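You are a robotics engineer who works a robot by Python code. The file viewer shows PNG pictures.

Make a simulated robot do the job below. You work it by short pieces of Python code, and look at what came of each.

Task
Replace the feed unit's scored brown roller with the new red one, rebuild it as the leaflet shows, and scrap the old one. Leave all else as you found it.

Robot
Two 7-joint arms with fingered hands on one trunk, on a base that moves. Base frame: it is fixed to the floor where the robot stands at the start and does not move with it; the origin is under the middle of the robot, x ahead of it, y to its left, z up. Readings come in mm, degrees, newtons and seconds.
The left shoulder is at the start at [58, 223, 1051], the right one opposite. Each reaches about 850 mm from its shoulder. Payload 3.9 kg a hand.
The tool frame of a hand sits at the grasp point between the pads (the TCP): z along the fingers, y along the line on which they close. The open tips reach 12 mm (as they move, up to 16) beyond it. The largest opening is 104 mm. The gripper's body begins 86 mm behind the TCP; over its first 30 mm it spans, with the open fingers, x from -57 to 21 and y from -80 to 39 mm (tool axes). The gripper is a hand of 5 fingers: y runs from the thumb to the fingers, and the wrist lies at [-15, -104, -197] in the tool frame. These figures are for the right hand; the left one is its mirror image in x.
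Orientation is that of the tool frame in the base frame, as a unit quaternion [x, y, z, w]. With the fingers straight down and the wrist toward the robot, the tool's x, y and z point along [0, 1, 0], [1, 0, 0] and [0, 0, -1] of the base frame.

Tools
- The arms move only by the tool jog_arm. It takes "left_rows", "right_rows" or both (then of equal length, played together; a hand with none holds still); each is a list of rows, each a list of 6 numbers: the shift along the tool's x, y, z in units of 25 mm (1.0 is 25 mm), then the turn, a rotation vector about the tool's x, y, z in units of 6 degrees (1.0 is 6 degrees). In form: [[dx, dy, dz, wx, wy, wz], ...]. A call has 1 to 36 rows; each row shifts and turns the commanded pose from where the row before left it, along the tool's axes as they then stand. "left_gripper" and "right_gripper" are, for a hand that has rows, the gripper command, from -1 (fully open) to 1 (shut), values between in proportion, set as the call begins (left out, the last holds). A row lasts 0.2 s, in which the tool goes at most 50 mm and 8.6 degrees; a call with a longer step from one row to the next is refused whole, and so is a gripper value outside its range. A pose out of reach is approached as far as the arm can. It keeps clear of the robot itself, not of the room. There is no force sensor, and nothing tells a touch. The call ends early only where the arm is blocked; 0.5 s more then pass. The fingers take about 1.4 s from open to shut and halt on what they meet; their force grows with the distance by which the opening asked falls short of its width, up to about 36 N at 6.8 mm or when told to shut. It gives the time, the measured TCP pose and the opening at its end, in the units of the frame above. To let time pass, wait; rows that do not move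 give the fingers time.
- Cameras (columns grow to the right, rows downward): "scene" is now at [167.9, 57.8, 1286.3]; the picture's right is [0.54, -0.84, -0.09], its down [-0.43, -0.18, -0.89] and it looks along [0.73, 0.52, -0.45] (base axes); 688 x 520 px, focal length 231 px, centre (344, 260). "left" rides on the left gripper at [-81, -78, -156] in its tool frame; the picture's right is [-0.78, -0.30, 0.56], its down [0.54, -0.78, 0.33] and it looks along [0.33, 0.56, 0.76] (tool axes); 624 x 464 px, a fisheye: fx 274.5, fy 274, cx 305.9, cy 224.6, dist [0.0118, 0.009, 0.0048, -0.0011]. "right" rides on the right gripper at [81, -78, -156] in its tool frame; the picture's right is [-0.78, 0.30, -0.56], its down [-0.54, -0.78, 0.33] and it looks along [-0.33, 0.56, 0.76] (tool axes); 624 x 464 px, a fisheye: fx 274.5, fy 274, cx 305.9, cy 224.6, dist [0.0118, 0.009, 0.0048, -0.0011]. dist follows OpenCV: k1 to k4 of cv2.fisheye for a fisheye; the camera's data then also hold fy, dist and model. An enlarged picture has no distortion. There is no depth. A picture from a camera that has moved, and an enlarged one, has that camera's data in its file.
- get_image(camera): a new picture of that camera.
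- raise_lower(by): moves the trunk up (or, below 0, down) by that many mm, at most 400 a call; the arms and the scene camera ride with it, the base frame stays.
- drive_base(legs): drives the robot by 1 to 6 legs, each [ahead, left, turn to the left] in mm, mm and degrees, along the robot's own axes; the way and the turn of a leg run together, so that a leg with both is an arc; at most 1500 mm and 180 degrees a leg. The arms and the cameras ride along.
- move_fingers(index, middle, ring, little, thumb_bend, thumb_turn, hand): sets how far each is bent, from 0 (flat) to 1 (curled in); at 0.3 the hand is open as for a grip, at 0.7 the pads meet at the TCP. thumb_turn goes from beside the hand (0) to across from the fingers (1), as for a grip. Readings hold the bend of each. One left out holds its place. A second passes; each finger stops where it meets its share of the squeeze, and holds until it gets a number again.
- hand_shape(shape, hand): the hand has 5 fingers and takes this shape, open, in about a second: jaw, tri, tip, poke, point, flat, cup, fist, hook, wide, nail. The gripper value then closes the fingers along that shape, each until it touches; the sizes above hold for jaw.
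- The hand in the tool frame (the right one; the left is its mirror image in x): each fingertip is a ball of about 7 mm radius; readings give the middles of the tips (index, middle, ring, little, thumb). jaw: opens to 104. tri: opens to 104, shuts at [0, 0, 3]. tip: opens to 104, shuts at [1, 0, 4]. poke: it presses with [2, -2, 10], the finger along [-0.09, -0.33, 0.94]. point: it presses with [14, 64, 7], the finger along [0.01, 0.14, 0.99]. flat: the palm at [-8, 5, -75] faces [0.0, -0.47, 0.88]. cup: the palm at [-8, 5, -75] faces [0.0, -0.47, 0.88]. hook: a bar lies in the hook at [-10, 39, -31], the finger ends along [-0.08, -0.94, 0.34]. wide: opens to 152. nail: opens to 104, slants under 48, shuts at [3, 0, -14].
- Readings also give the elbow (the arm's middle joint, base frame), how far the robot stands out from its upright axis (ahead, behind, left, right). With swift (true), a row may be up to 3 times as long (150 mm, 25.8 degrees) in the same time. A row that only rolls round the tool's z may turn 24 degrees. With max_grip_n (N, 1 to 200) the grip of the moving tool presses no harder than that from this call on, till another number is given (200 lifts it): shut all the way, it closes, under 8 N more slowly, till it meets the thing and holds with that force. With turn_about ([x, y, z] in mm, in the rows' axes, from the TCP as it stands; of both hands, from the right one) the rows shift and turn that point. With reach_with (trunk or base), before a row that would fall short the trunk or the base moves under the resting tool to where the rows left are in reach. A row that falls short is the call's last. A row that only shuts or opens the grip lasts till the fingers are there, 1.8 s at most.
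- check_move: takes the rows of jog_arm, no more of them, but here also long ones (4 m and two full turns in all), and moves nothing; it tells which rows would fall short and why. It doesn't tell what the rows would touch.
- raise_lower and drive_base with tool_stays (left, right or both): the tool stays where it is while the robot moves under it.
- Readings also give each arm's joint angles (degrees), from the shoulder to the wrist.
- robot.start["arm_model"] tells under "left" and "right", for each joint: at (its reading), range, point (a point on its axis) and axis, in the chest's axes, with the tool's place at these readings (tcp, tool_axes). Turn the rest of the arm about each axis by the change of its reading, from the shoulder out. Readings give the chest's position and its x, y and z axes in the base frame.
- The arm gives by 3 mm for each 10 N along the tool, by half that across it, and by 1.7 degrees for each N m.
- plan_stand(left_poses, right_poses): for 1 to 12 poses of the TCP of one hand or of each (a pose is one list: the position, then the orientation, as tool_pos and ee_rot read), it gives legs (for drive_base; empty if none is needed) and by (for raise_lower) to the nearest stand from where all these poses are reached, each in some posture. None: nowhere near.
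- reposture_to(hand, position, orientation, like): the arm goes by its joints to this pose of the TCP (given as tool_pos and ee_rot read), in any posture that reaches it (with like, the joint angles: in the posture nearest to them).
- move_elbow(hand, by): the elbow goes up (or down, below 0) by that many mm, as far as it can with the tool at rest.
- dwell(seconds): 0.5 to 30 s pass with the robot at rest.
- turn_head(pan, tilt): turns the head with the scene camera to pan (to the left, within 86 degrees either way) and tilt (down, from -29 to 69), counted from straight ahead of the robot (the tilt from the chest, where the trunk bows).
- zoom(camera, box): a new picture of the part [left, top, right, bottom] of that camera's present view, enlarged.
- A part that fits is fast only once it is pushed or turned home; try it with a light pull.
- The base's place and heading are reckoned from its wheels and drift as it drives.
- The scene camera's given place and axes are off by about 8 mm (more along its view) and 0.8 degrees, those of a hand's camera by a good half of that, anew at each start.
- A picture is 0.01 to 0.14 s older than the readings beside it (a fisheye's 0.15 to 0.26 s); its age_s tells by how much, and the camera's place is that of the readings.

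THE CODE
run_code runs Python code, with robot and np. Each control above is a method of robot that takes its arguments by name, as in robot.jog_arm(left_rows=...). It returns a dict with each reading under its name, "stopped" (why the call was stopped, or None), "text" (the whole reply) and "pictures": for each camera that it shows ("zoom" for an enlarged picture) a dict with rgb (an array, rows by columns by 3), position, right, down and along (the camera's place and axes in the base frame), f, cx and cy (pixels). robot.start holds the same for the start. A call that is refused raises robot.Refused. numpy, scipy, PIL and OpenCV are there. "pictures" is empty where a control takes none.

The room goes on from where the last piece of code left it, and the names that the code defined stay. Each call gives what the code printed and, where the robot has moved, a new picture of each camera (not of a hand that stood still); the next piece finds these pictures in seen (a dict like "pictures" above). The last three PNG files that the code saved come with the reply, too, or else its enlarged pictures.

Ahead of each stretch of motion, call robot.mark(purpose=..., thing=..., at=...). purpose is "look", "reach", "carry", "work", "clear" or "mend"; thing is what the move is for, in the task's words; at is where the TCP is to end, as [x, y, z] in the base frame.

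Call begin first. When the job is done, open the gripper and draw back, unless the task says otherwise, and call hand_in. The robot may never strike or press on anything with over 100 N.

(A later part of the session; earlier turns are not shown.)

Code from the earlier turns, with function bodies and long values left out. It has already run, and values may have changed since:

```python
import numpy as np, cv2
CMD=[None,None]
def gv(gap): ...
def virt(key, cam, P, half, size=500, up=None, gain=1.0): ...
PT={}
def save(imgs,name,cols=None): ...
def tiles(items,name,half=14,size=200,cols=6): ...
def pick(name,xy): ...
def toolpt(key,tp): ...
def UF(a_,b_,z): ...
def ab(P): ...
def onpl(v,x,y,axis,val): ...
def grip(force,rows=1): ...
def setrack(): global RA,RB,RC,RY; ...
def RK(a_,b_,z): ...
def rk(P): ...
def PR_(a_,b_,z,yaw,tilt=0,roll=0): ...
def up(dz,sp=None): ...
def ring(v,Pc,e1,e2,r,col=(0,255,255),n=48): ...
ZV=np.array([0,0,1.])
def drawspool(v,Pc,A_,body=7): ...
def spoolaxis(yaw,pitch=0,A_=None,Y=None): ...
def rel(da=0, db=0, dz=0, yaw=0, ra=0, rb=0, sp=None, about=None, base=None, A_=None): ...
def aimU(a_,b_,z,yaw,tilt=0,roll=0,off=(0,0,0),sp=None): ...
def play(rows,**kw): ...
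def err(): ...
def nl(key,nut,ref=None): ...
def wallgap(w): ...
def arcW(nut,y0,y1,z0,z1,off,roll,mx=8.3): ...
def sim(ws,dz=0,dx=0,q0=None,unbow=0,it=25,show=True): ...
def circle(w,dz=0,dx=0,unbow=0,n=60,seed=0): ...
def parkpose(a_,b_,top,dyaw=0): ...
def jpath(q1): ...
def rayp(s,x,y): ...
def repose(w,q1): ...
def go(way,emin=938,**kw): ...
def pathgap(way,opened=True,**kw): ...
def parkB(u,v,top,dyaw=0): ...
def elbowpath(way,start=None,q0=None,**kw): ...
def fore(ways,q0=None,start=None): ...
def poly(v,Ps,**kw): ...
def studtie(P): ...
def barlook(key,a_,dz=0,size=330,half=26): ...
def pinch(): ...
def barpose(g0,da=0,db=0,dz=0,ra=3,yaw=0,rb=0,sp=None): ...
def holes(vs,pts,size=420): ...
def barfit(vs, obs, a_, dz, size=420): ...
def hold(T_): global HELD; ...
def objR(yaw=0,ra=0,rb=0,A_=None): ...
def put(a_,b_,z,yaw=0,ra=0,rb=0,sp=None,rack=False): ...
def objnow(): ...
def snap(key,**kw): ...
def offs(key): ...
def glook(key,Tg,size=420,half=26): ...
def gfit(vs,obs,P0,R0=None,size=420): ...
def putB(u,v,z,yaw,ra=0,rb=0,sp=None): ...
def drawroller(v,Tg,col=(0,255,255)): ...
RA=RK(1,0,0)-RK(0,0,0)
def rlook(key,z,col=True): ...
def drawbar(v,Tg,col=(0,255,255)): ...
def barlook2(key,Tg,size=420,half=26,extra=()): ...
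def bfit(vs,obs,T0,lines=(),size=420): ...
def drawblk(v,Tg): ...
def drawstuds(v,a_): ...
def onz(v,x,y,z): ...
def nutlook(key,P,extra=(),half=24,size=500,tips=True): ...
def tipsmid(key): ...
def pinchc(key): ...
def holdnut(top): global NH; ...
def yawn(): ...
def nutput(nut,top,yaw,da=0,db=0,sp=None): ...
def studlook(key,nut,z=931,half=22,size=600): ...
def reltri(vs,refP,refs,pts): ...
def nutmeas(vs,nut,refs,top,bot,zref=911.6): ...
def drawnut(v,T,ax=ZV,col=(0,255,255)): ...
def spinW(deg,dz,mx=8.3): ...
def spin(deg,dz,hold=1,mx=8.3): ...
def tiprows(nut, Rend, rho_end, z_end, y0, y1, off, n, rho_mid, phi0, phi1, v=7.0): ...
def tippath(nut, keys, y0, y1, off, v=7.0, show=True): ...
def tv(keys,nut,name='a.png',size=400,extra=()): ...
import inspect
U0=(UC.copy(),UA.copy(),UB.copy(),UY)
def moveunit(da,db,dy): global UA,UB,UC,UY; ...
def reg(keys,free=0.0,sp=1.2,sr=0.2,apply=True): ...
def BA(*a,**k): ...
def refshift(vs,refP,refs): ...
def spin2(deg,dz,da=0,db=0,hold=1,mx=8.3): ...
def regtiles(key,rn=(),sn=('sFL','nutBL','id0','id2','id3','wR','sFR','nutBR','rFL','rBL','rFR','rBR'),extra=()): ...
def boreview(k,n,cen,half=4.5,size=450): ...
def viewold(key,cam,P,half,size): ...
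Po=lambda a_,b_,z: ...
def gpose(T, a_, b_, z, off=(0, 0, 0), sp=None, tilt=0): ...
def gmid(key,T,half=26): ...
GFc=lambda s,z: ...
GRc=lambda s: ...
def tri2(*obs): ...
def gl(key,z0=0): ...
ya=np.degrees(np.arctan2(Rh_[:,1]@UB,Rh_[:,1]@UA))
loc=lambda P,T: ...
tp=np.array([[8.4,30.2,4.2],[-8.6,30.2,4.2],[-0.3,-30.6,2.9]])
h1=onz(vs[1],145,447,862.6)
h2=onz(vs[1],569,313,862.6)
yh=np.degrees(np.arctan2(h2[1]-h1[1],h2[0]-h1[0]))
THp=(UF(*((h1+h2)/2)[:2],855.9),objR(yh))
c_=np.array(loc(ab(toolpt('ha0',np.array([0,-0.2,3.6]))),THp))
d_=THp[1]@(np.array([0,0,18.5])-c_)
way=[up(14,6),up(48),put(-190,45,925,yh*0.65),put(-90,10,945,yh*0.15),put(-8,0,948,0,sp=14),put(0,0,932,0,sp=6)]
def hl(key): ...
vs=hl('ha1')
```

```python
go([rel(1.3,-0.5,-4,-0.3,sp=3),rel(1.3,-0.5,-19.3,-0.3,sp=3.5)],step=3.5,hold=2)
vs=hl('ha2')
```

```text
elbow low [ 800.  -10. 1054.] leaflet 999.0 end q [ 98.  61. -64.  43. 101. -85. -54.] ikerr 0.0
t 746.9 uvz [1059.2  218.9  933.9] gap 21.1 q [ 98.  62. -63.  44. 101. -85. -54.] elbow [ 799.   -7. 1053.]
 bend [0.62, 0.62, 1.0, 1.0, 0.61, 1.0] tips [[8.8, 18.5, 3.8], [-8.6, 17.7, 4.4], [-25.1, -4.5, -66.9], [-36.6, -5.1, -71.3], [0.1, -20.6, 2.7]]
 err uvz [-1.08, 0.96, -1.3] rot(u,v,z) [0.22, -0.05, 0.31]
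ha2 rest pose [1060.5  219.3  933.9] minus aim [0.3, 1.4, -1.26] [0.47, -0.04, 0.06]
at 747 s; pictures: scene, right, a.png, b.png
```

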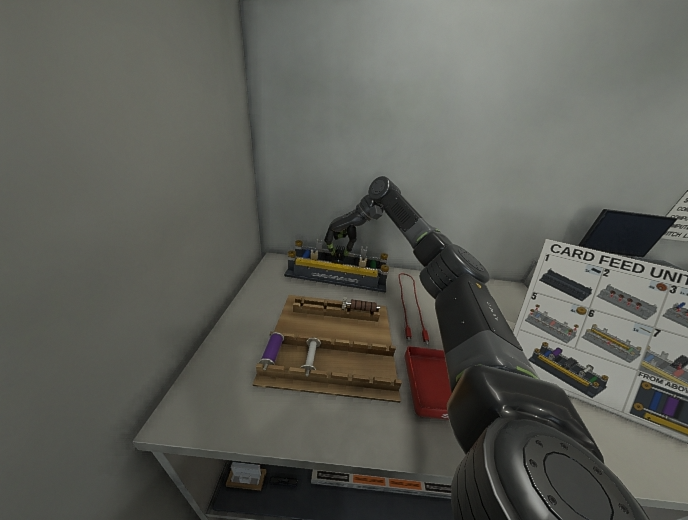

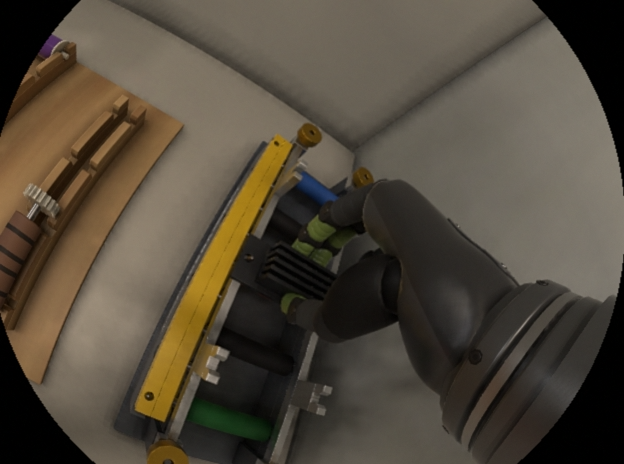

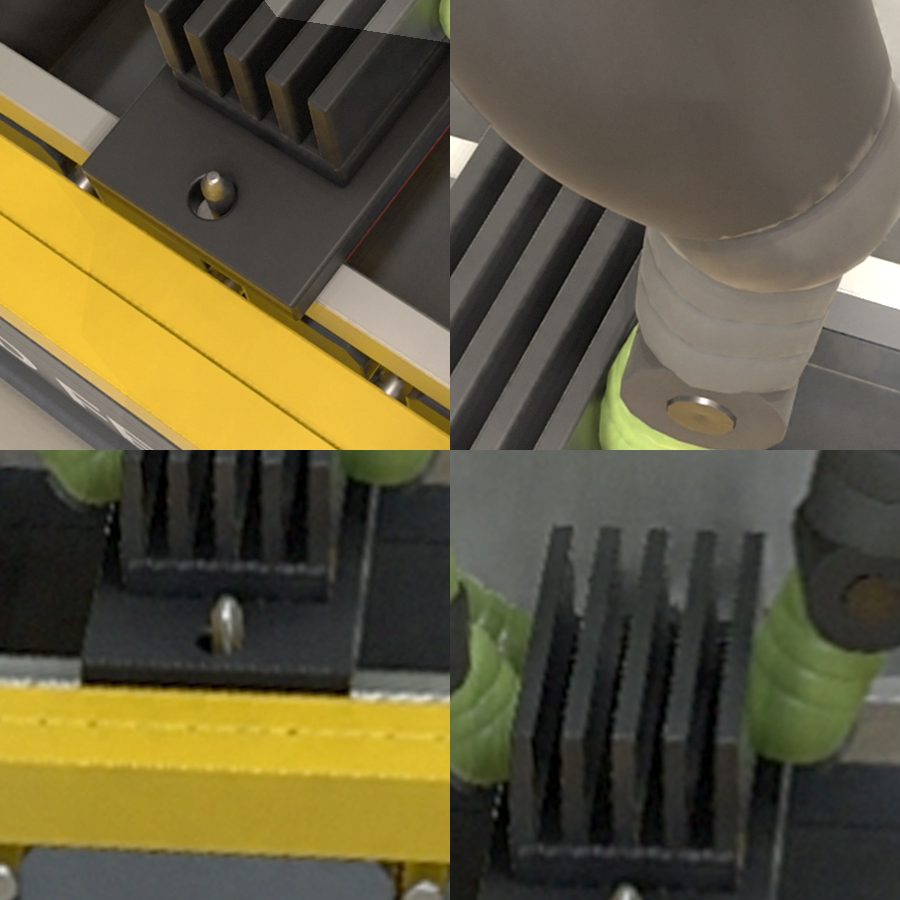

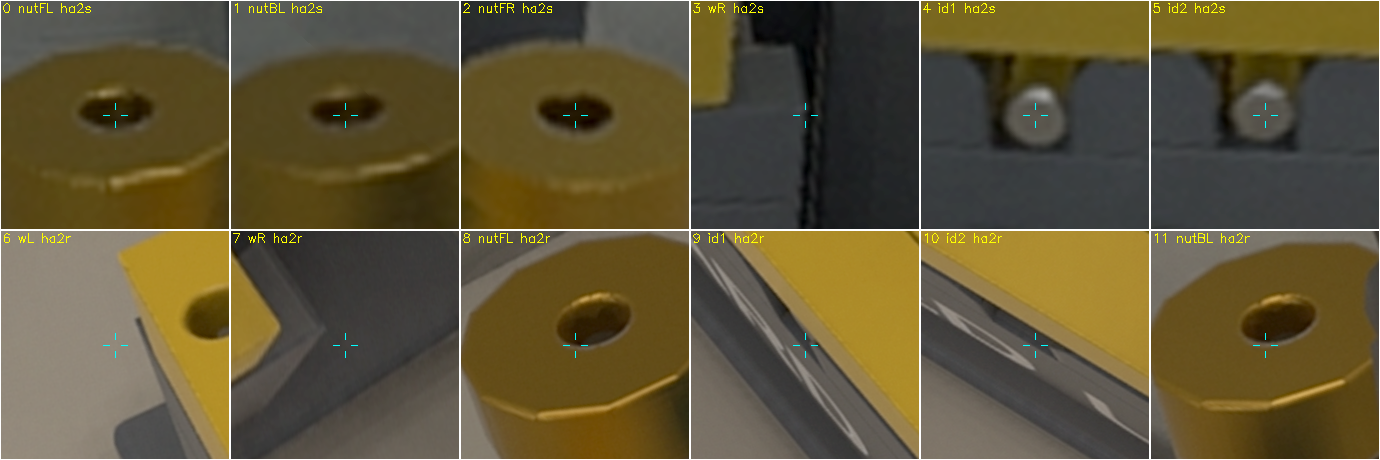

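```python
robot.mark(purpose='clear',thing='finned head',at=[float(x) for x in up(35)[0]])
play([[0]*6]*3,right_gripper=gv(45))
hov=PR_(0.5,121.5,904,89.5)+(12,)
way=[up(12,8),up(38),aimU(-110,25,972,90),PR_(20,121,945,89.5),PR_(0.5,121.5,922,89.5),hov]
robot.mark(purpose='reach',thing='purple spool',at=[float(x) for x in RK(0,121,878)])
go(way,hold=2)
def sl(key,P,A_,half=55,rn=('rFL','rBL'),sn=('rFL','rBL','rFR','rBR')):
    E=[P-A_*38,P,P+A_*38]
    snap(key,rbox=None,sbox=None,rP=E+[PT[n] for n in rn],sP=E+[PT[n] for n in sn])
    vs=[virt(key,c_,P,half,700,gain=1.15) for c_ in ('right','scene')];save(vs,'a.png')
    tiles([(n,key,'scene') for n in sn]+[(n,key,'right') for n in rn],'b.png',half=10,size=230);return vs
vs=sl('sa0',RK(0,120.5,878),RA)
snap('sa0h',rbox=None,sbox=None,sP=[UF(0,0,925)]);save([virt('sa0h','scene',UF(0,0,920),170,(1300,450),gain=1.2)],'c.png')
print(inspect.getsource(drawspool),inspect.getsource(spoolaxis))
```

```text
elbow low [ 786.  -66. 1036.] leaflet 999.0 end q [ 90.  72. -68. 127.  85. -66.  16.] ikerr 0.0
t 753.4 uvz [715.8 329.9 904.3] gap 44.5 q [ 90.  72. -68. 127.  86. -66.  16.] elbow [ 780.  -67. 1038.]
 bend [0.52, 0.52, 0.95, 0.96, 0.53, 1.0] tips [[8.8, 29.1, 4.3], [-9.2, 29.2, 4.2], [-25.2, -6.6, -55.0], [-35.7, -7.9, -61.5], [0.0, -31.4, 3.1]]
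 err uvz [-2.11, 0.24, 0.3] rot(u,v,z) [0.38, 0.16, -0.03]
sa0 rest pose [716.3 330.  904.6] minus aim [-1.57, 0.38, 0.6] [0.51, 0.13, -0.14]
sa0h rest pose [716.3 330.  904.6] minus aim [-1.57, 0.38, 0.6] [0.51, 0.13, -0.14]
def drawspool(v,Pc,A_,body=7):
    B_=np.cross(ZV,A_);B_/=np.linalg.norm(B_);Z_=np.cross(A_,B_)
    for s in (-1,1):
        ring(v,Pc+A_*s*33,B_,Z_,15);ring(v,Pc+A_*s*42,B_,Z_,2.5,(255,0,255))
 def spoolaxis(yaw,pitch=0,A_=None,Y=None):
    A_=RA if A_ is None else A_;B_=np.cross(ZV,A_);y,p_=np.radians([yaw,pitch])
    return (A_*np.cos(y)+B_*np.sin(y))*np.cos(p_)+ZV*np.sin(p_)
at 753 s; pictures: scene, right, a.png, b.png, c.png
```

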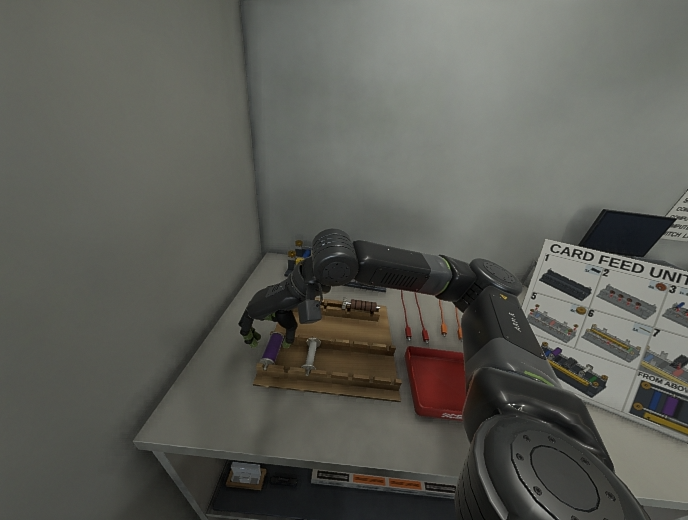

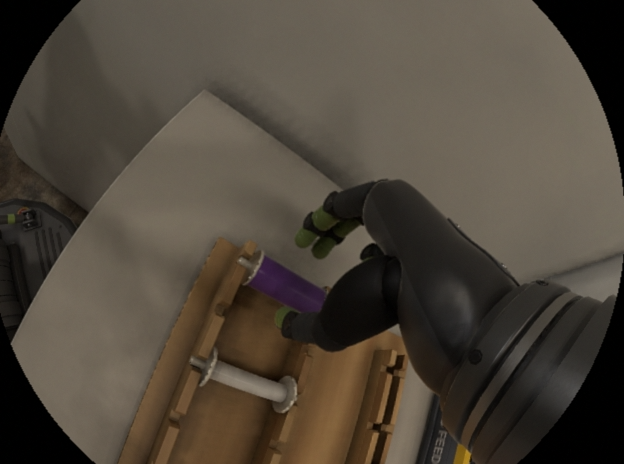

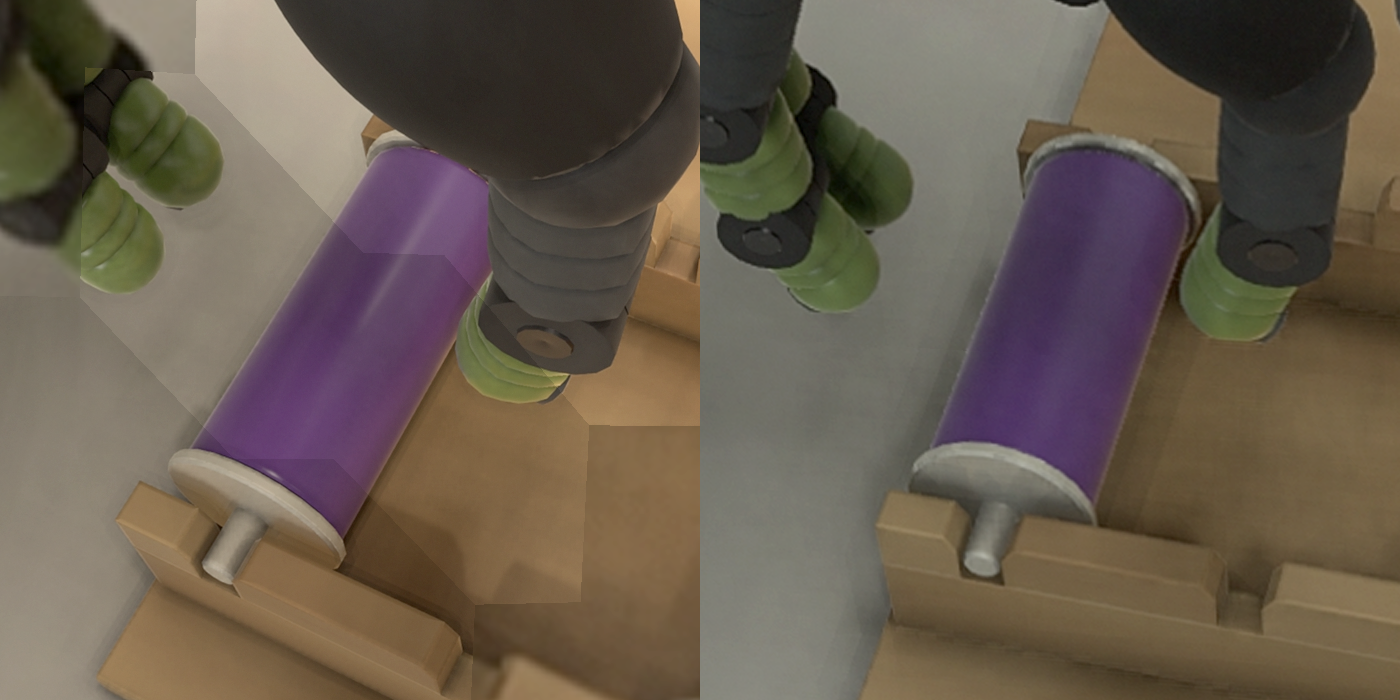

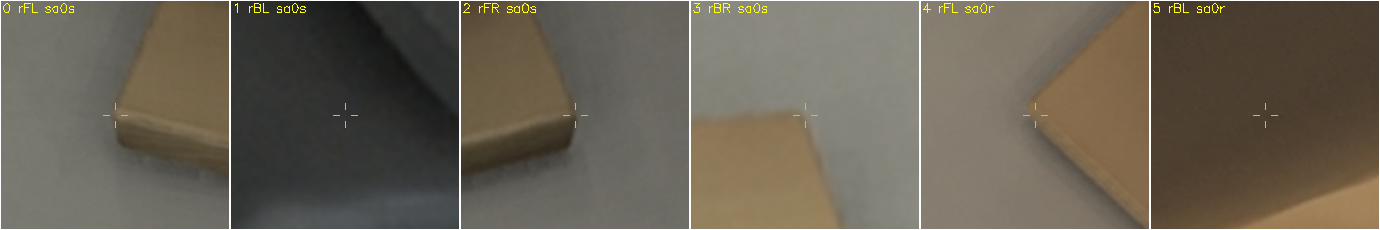

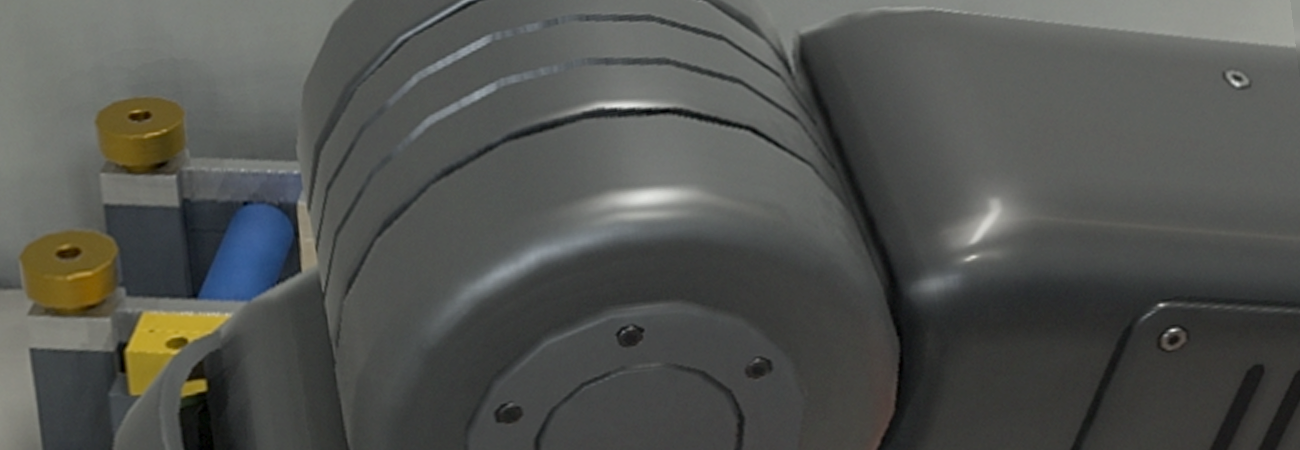

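```python
pick('b.png',[(116,112),(575,112),(803,111),(1028,106)]);reg('sa0');offs('sa0')
X,e=tri2((vs[0],219,572),(vs[1],283,563));print('axle end',rk(UF(*X)),e)
def drawsp(v,Pc,A_,body=12.5):
    B_=np.cross(ZV,A_);B_/=np.linalg.norm(B_);Z_=np.cross(A_,B_)
    for s in (-1,1):
        ring(v,Pc+A_*s*33,B_,Z_,15);ring(v,Pc+A_*s*43.5,B_,Z_,2.6,(255,0,255))
Pc=UF(*X)+RA*43.5
v2=[virt('sa0',c_,RK(0,120.5,878),55,700,gain=1.15) for c_ in ('right','scene')]
for v in v2:drawsp(v,Pc,RA)
save(v2,'a.png');print(rk(Pc),rk(toolpt('sa0',np.array([0,-0.5,3.6]))))
```

```text
cost 0.4 unit [0.0, 0.0, 0.0] worst [('rBR', 'sa0', 's', 0.1), ('rFR', 'sa0', 's', 0.07), ('rFL', 'sa0', 's', 0.03)] {('sa0', 'right'): [0.21, -0.82, -0.37, -0.02, -0.02, 0.02], ('sa0', 'scene'): [-0.04, 0.02, -0.08, -0.0, 0.02, -0.01]}
sa0 true [-350.3   86.4  904.2] true-aim [-1.64, -0.58, 0.23] rot [0.48, 0.16, -0.11]
axle end [-41.7 119.  879.1] 0.52
[  1.8 119.  879.1] [ -1.2 120.6 900.6]
at 753 s; pictures: a.png
```

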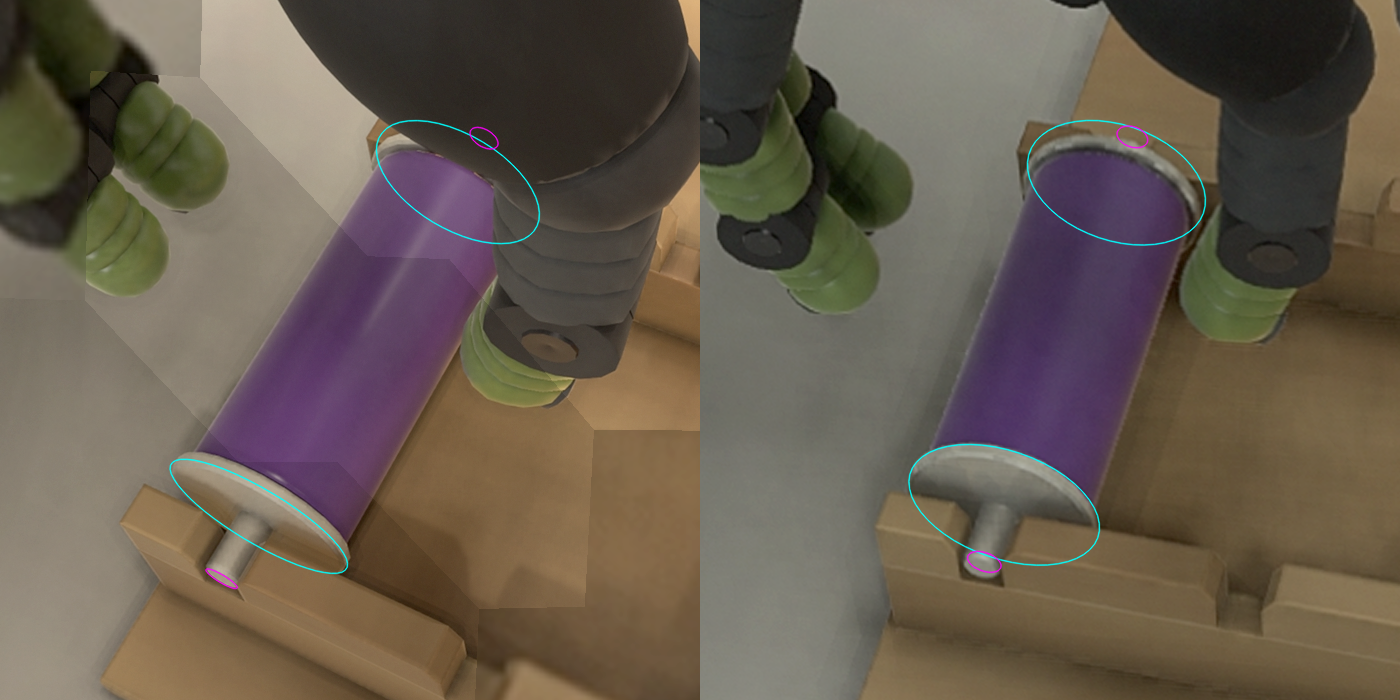

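```python
a1,a2=rk(UF(*onz(vs[0],219,572,875.7))),rk(UF(*onz(vs[1],283,563,875.7)));print(a1,a2)
Pc=RK(*(a1+a2)/2)+RA*41.5
def drawsp(v,Pc,A_,F=32.3,L=41.5):
    B_=np.cross(ZV,A_);B_/=np.linalg.norm(B_);Z_=np.cross(A_,B_)
    for s in (-1,1):
        ring(v,Pc+A_*s*F,B_,Z_,15);ring(v,Pc+A_*s*L,B_,Z_,2.6,(255,0,255))
v2=[virt('sa0',c_,RK(0,120.5,878),55,700,gain=1.15) for c_ in ('right','scene')]
for v in v2:drawsp(v,Pc,RA)
save(v2,'a.png');print(rk(Pc))
v3=[virt('u0','right',Po(0,75,938),55,700,gain=1.15),virt('u0','scene',Po(0,75,938),55,700,gain=1.15)]
for v in v3:drawsp(v,Po(0,75,938.5),U0[1])
save(v3,'b.png')
```

```text
[-40.4 120.4 875.7] [-40.1 120.  875.7]
[  1.2 120.2 875.7]
at 753 s; pictures: a.png, b.png
```

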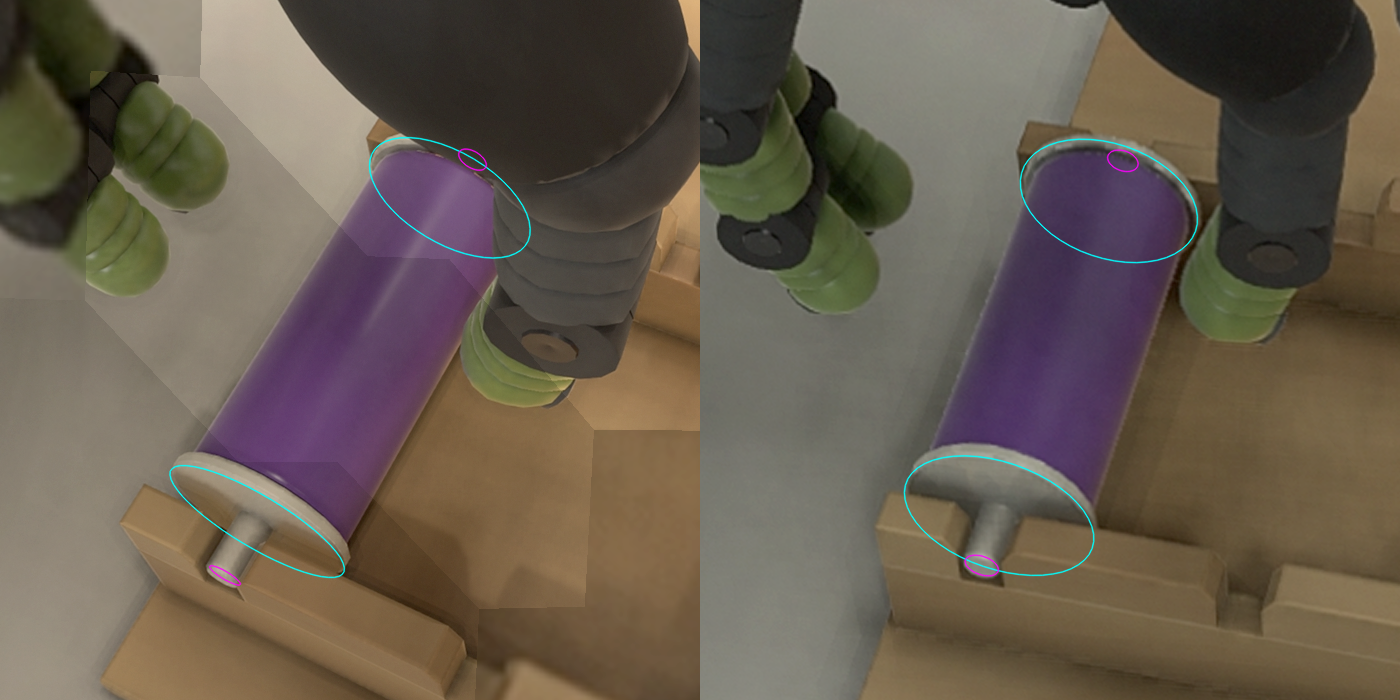

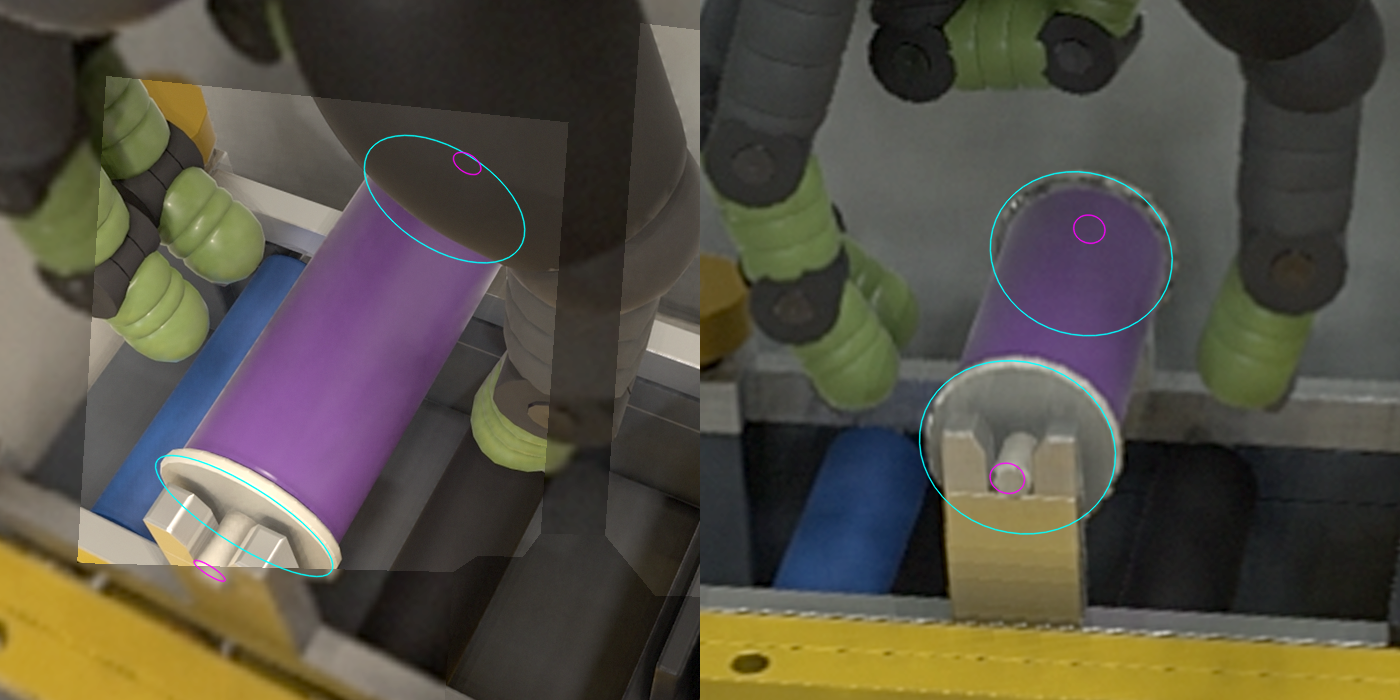

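```python
Pc=RK(2.2,120.0,875.7);d_=Pc-ZV*0.3-toolpt('sa0',np.array([0,-0.5,3.6]))
go([(CMD[0]+d_*[1.1,1.1,0.35],CMD[1],8),(CMD[0]+d_*[1.1,1.1,1],CMD[1],7)],quiet=True)
grip(10);print(err())
hold((Pc,objR(RY-UY)))
way=[up(14,6),up(55),put(-220,80,965,1),put(-60,75,976,0),put(-3,75,974,0,sp=14),put(0,75,954,0,sp=6)]
robot.mark(purpose='carry',thing='purple spool',at=[float(x) for x in put(0,75,938.5)[0]])
go(way,hold=2)
vs=sl('sa1',UF(0,75,950),UA,rn=('nutFL','wL','nutBL'),sn=('nutFL','nutBL','nutFR','wR','id1','id2'))
```

```text
t 756.7 uvz [718.8 328.3 878.4] gap 19.9 q [ 90.  74. -73. 128.  83. -61.  16.] elbow [ 780.  -74. 1037.]
 bend [0.62, 0.62, 0.98, 1.0, 0.61, 1.0] tips [[9.2, 17.1, 3.5], [-9.4, 16.8, 5.1], [-25.5, -6.9, -59.7], [-35.2, -8.0, -66.7], [-0.1, -19.7, 3.3]]
[-2.8 -0.9 -0.4]
elbow low [ 782.  -72. 1037.] leaflet 999.0 end q [106.  45. -67.  23.  98. -85. -58.] ikerr 0.0
t 762.1 uvz [1066.   292.   956.9] gap 19.4 q [104.  47. -62.  26.  95. -86. -56.] elbow [ 801.   77. 1080.]
 bend [0.63, 0.62, 1.0, 1.0, 0.61, 1.0] tips [[8.8, 16.2, 3.8], [-8.7, 16.3, 5.0], [-24.6, -4.6, -65.4], [-36.3, -6.1, -69.4], [-0.1, -19.7, 3.3]]
 err uvz [-0.76, -0.56, -0.17] rot(u,v,z) [0.25, 0.06, 0.17]
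sa1 rest pose [1066.2  292.2  956.1] minus aim [-0.62, -0.35, -1.0] [0.3, 0.07, -0.04]
at 762 s; pictures: scene, right, a.png, b.png
```

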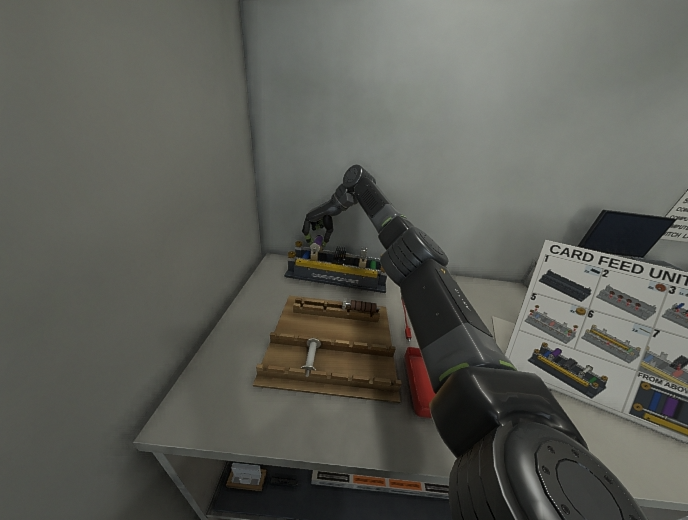

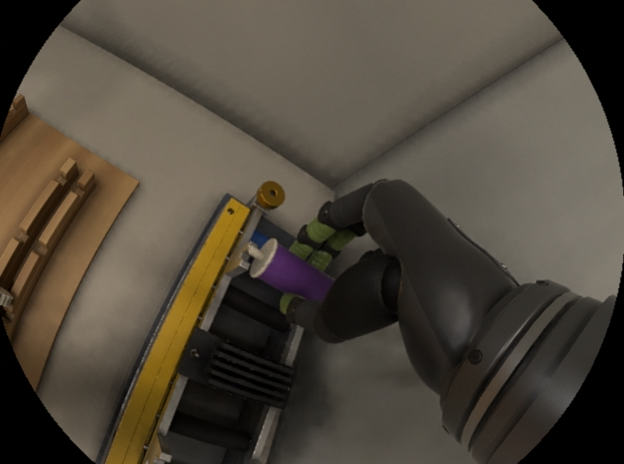

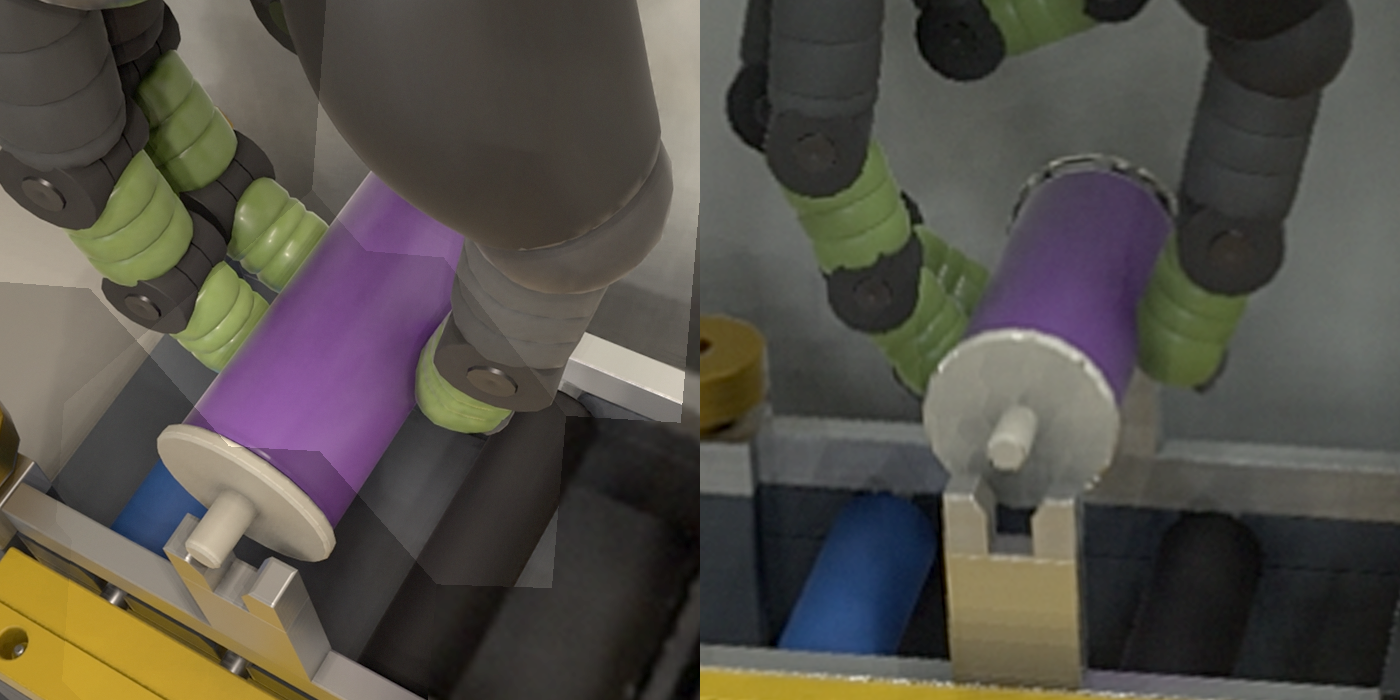

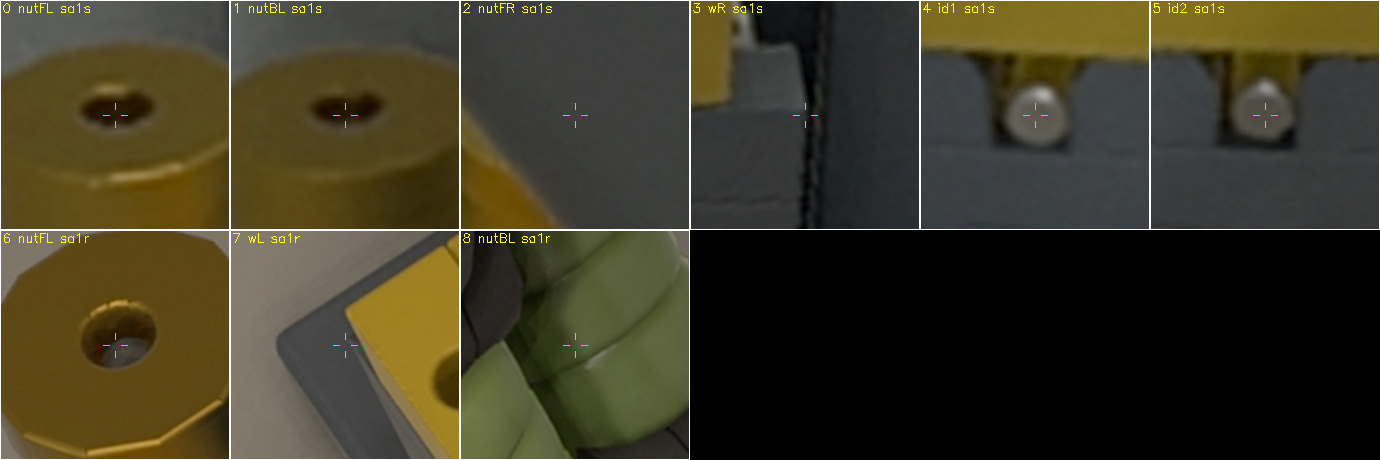

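```python
pick('b.png',[(117,109),(347,110),(803,109),(1036,117),(1263,113),(118,336)]);reg('sa1');offs('sa1')
print('axle end',tri2((vs[0],201,557),(vs[1],306,456)),'flange',tri2((vs[0],236,503),(vs[1],321,420)),'prong',tri2((vs[0],250,599),(vs[1],345,503)),'prong2',tri2((vs[0],272,607),(vs[1],373,505)))
print('slot floor',onpl(vs[1],311,556,0,-41),'far flange',onpl(vs[1],394,236,0,31))
X=np.array(tri2((vs[0],236,503),(vs[1],321,420))[0])
v2=[virt('sa1',c_,UF(0,75,950),55,700,gain=1.15) for c_ in ('right','scene')]
for v in v2:
    drawsp(v,UF(*X)+UA*31.5,UA,31.5,42.5)
    for a_ in (-41,-35,35,41):poly(v,[UF(a_,74.6+b_,z) for b_,z in ((9.5,946),(3.5,946),(3.5,936),(-3.5,936),(-3.5,946),(-9.5,946))],col=(255,0,0))
save(v2,'a.png')
```

```text
cost 1.7 unit [0.0, 0.0, -0.0] worst [('id1', 'sa1', 's', 0.48), ('wR', 'sa1', 's', 0.28), ('nutFL', 'sa1', 's', 0.23)] {('sa1', 'right'): [-0.48, -0.46, -0.36, -0.02, -0.0, 0.03], ('sa1', 'scene'): [-0.07, -0.06, 0.02, -0.01, 0.01, 0.01]}
sa1 true [  0.8  75.2 955.7] true-aim [-1.2, -0.68, -1.36] rot [0.28, 0.09, -0.01]
axle end ([-42.32, 73.74, 953.94], 0.45) flange ([-33.53, 73.16, 955.49], 0.5) prong ([-42.31, 67.68, 946.15], 0.58) prong2 ([-41.81, 63.86, 945.96], 0.44)
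slot floor [-41.   73.9 936.1] far flange [ 31.   73.3 955.1]
at 762 s; pictures: a.png
```

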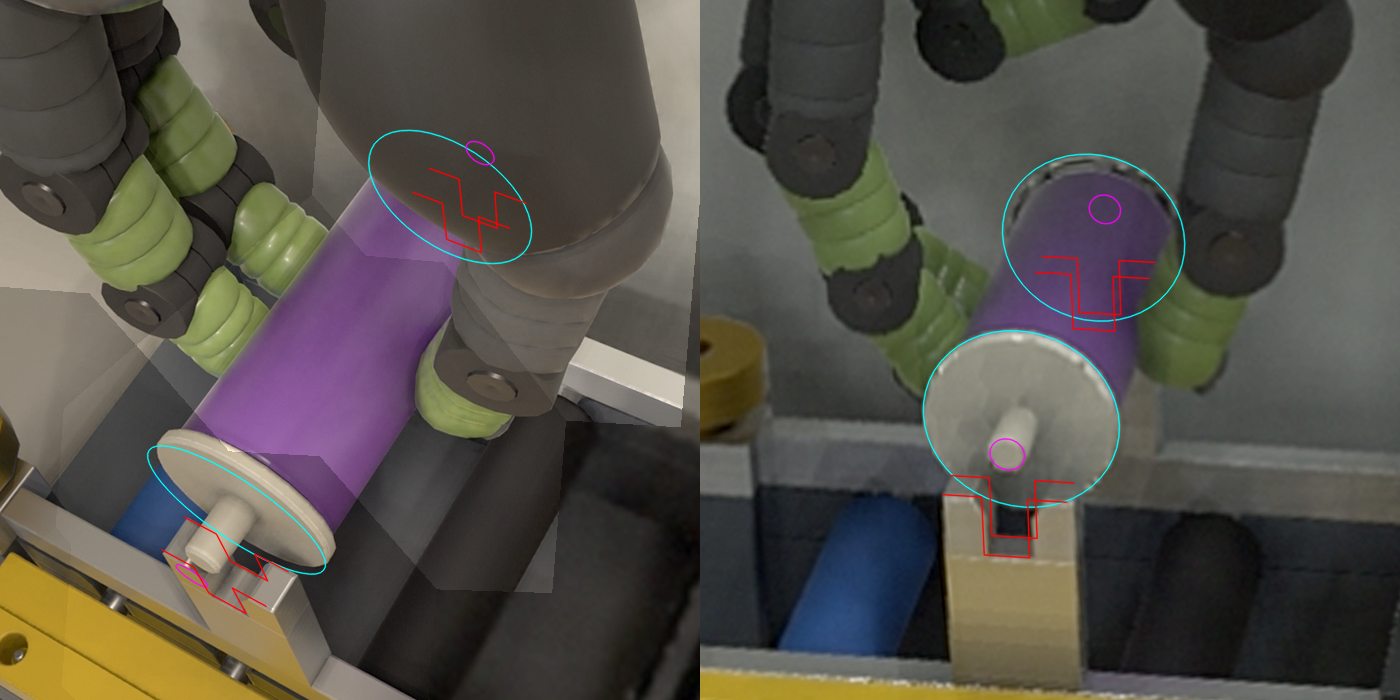

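```python
go([rel(0,0.5,-3,0.5,sp=3),rel(0,0.5,-15.4,0.5,sp=3.5)],step=3.5,hold=2)
vs=sl('sa2',UF(0,75,938),UA,rn=('nutFL',),sn=('nutFL','nutBL'))
v2=[dict(v,rgb=v['rgb'].copy()) for v in vs]
for v in v2:drawsp(v,UF(0,74.5,938.6),UA,31.5,42)
save(v2,'a.png')
```

```text
elbow low [ 800.   76. 1073.] leaflet 999.0 end q [103.  46. -62.  25.  95. -85. -57.] ikerr 0.0
t 763.6 uvz [1066.7  293.1  940.1] gap 19.3 q [102.  47. -62.  27.  95. -85. -57.] elbow [ 801.   73. 1069.]
 bend [0.63, 0.62, 1.0, 1.0, 0.61, 1.0] tips [[8.8, 16.2, 3.8], [-8.7, 16.3, 5.0], [-24.6, -4.6, -65.4], [-36.3, -6.1, -69.4], [-0.1, -19.7, 3.3]]
 err uvz [-0.16, -0.03, -1.57] rot(u,v,z) [0.5, 0.12, 0.14]
sa2 rest pose [1066.3  292.2  940.5] minus aim [-0.5, -0.93, -1.17] [0.47, 0.26, -0.05]
at 764 s; pictures: scene, right, b.png, a.png
```

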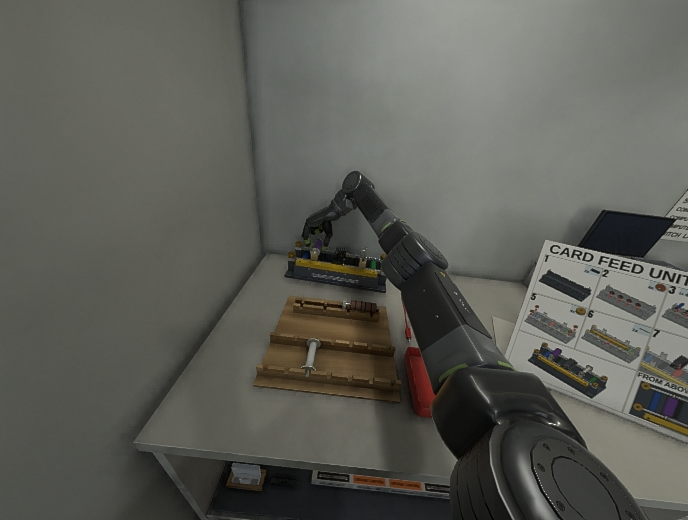

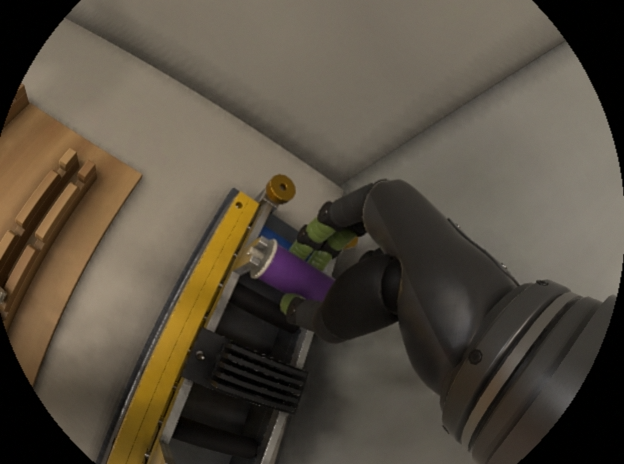

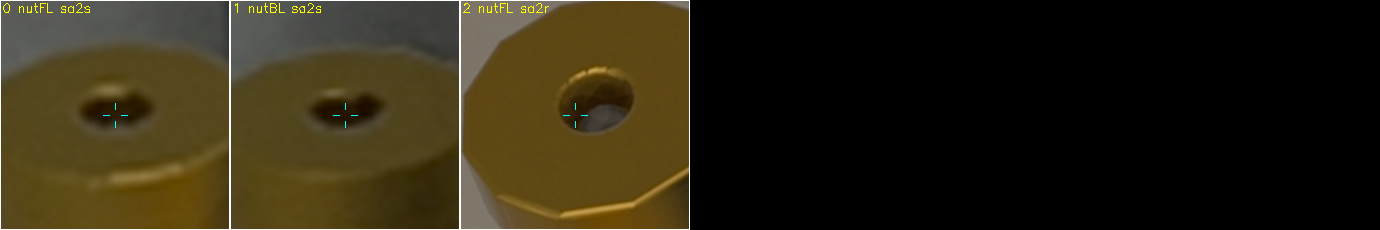

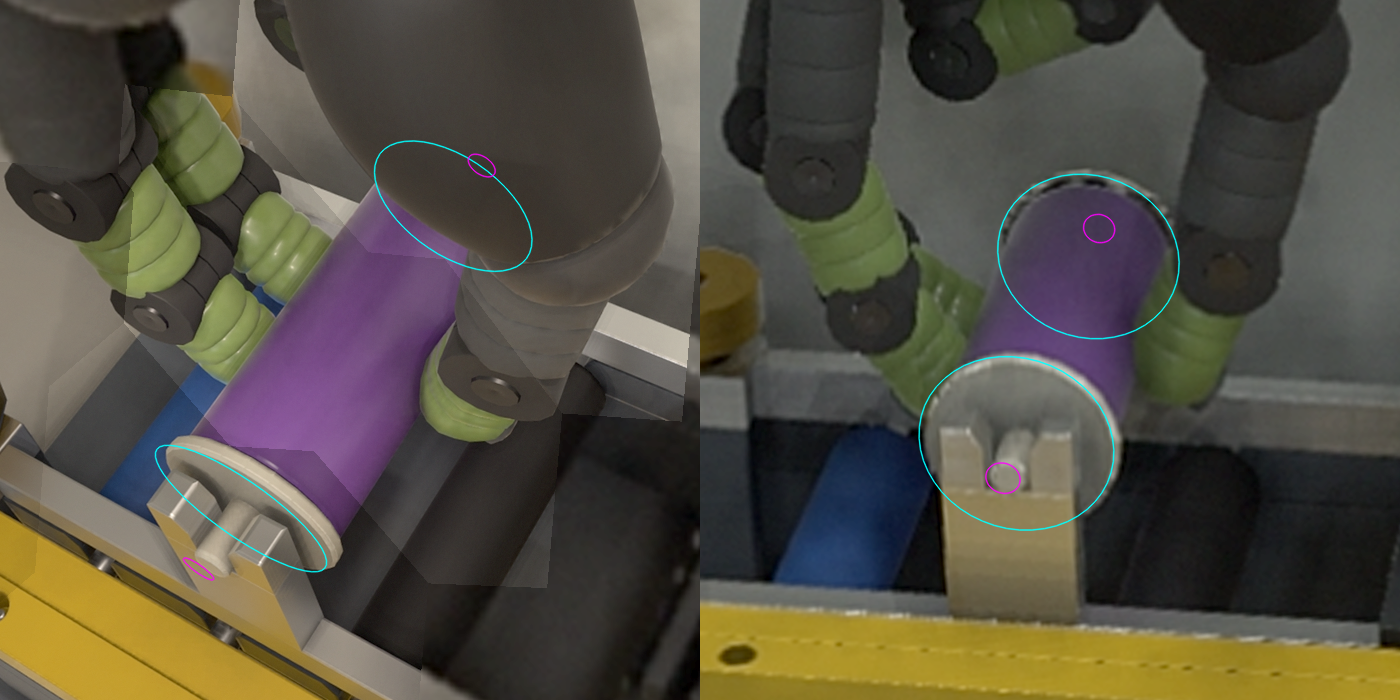

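```python
robot.mark(purpose='clear',thing='purple spool',at=[float(x) for x in up(35)[0]])
play([[0]*6]*3,right_gripper=gv(38))
hov=PR_(3,41,903,89.5)+(12,)
way=[up(14,8),up(38),aimU(-120,50,975,90),PR_(22,42,945,89.5),PR_(3,41,922,89.5),hov]
robot.mark(purpose='reach',thing='white spool',at=[float(x) for x in RK(1,40,878)])
go(way,hold=2)
vs=sl('sb0',RK(0,40.3,878),RA)
v2=[dict(v,rgb=v['rgb'].copy()) for v in vs]
for v in v2:drawsp(v,RK(1,40.3,875.7),RA,31.5,42.3)
save(v2,'a.png')
```

```text
elbow low [ 782.  -74. 1046.] leaflet 129.0 end q [ 85.  89. -64. 134.  94. -62.   6.] ikerr 0.0
t 770.0 uvz [719.5 248.3 902. ] gap 37.9 q [ 87.  91. -65. 134.  96. -61.   5.] elbow [ 735. -154. 1054.]
 bend [0.55, 0.56, 0.95, 0.96, 0.56, 1.0] tips [[8.9, 26.4, 3.5], [-8.9, 26.4, 3.8], [-25.1, -6.8, -54.8], [-35.2, -7.9, -61.8], [0.4, -27.8, 2.6]]
 err uvz [-0.57, -0.77, -1.0] rot(u,v,z) [0.54, 0.36, 0.09]
sb0 rest pose [719.  248.  902.8] minus aim [-1.11, -1.07, -0.22] [0.68, 0.53, -0.2]
at 770 s; pictures: scene, right, b.png, a.png
```

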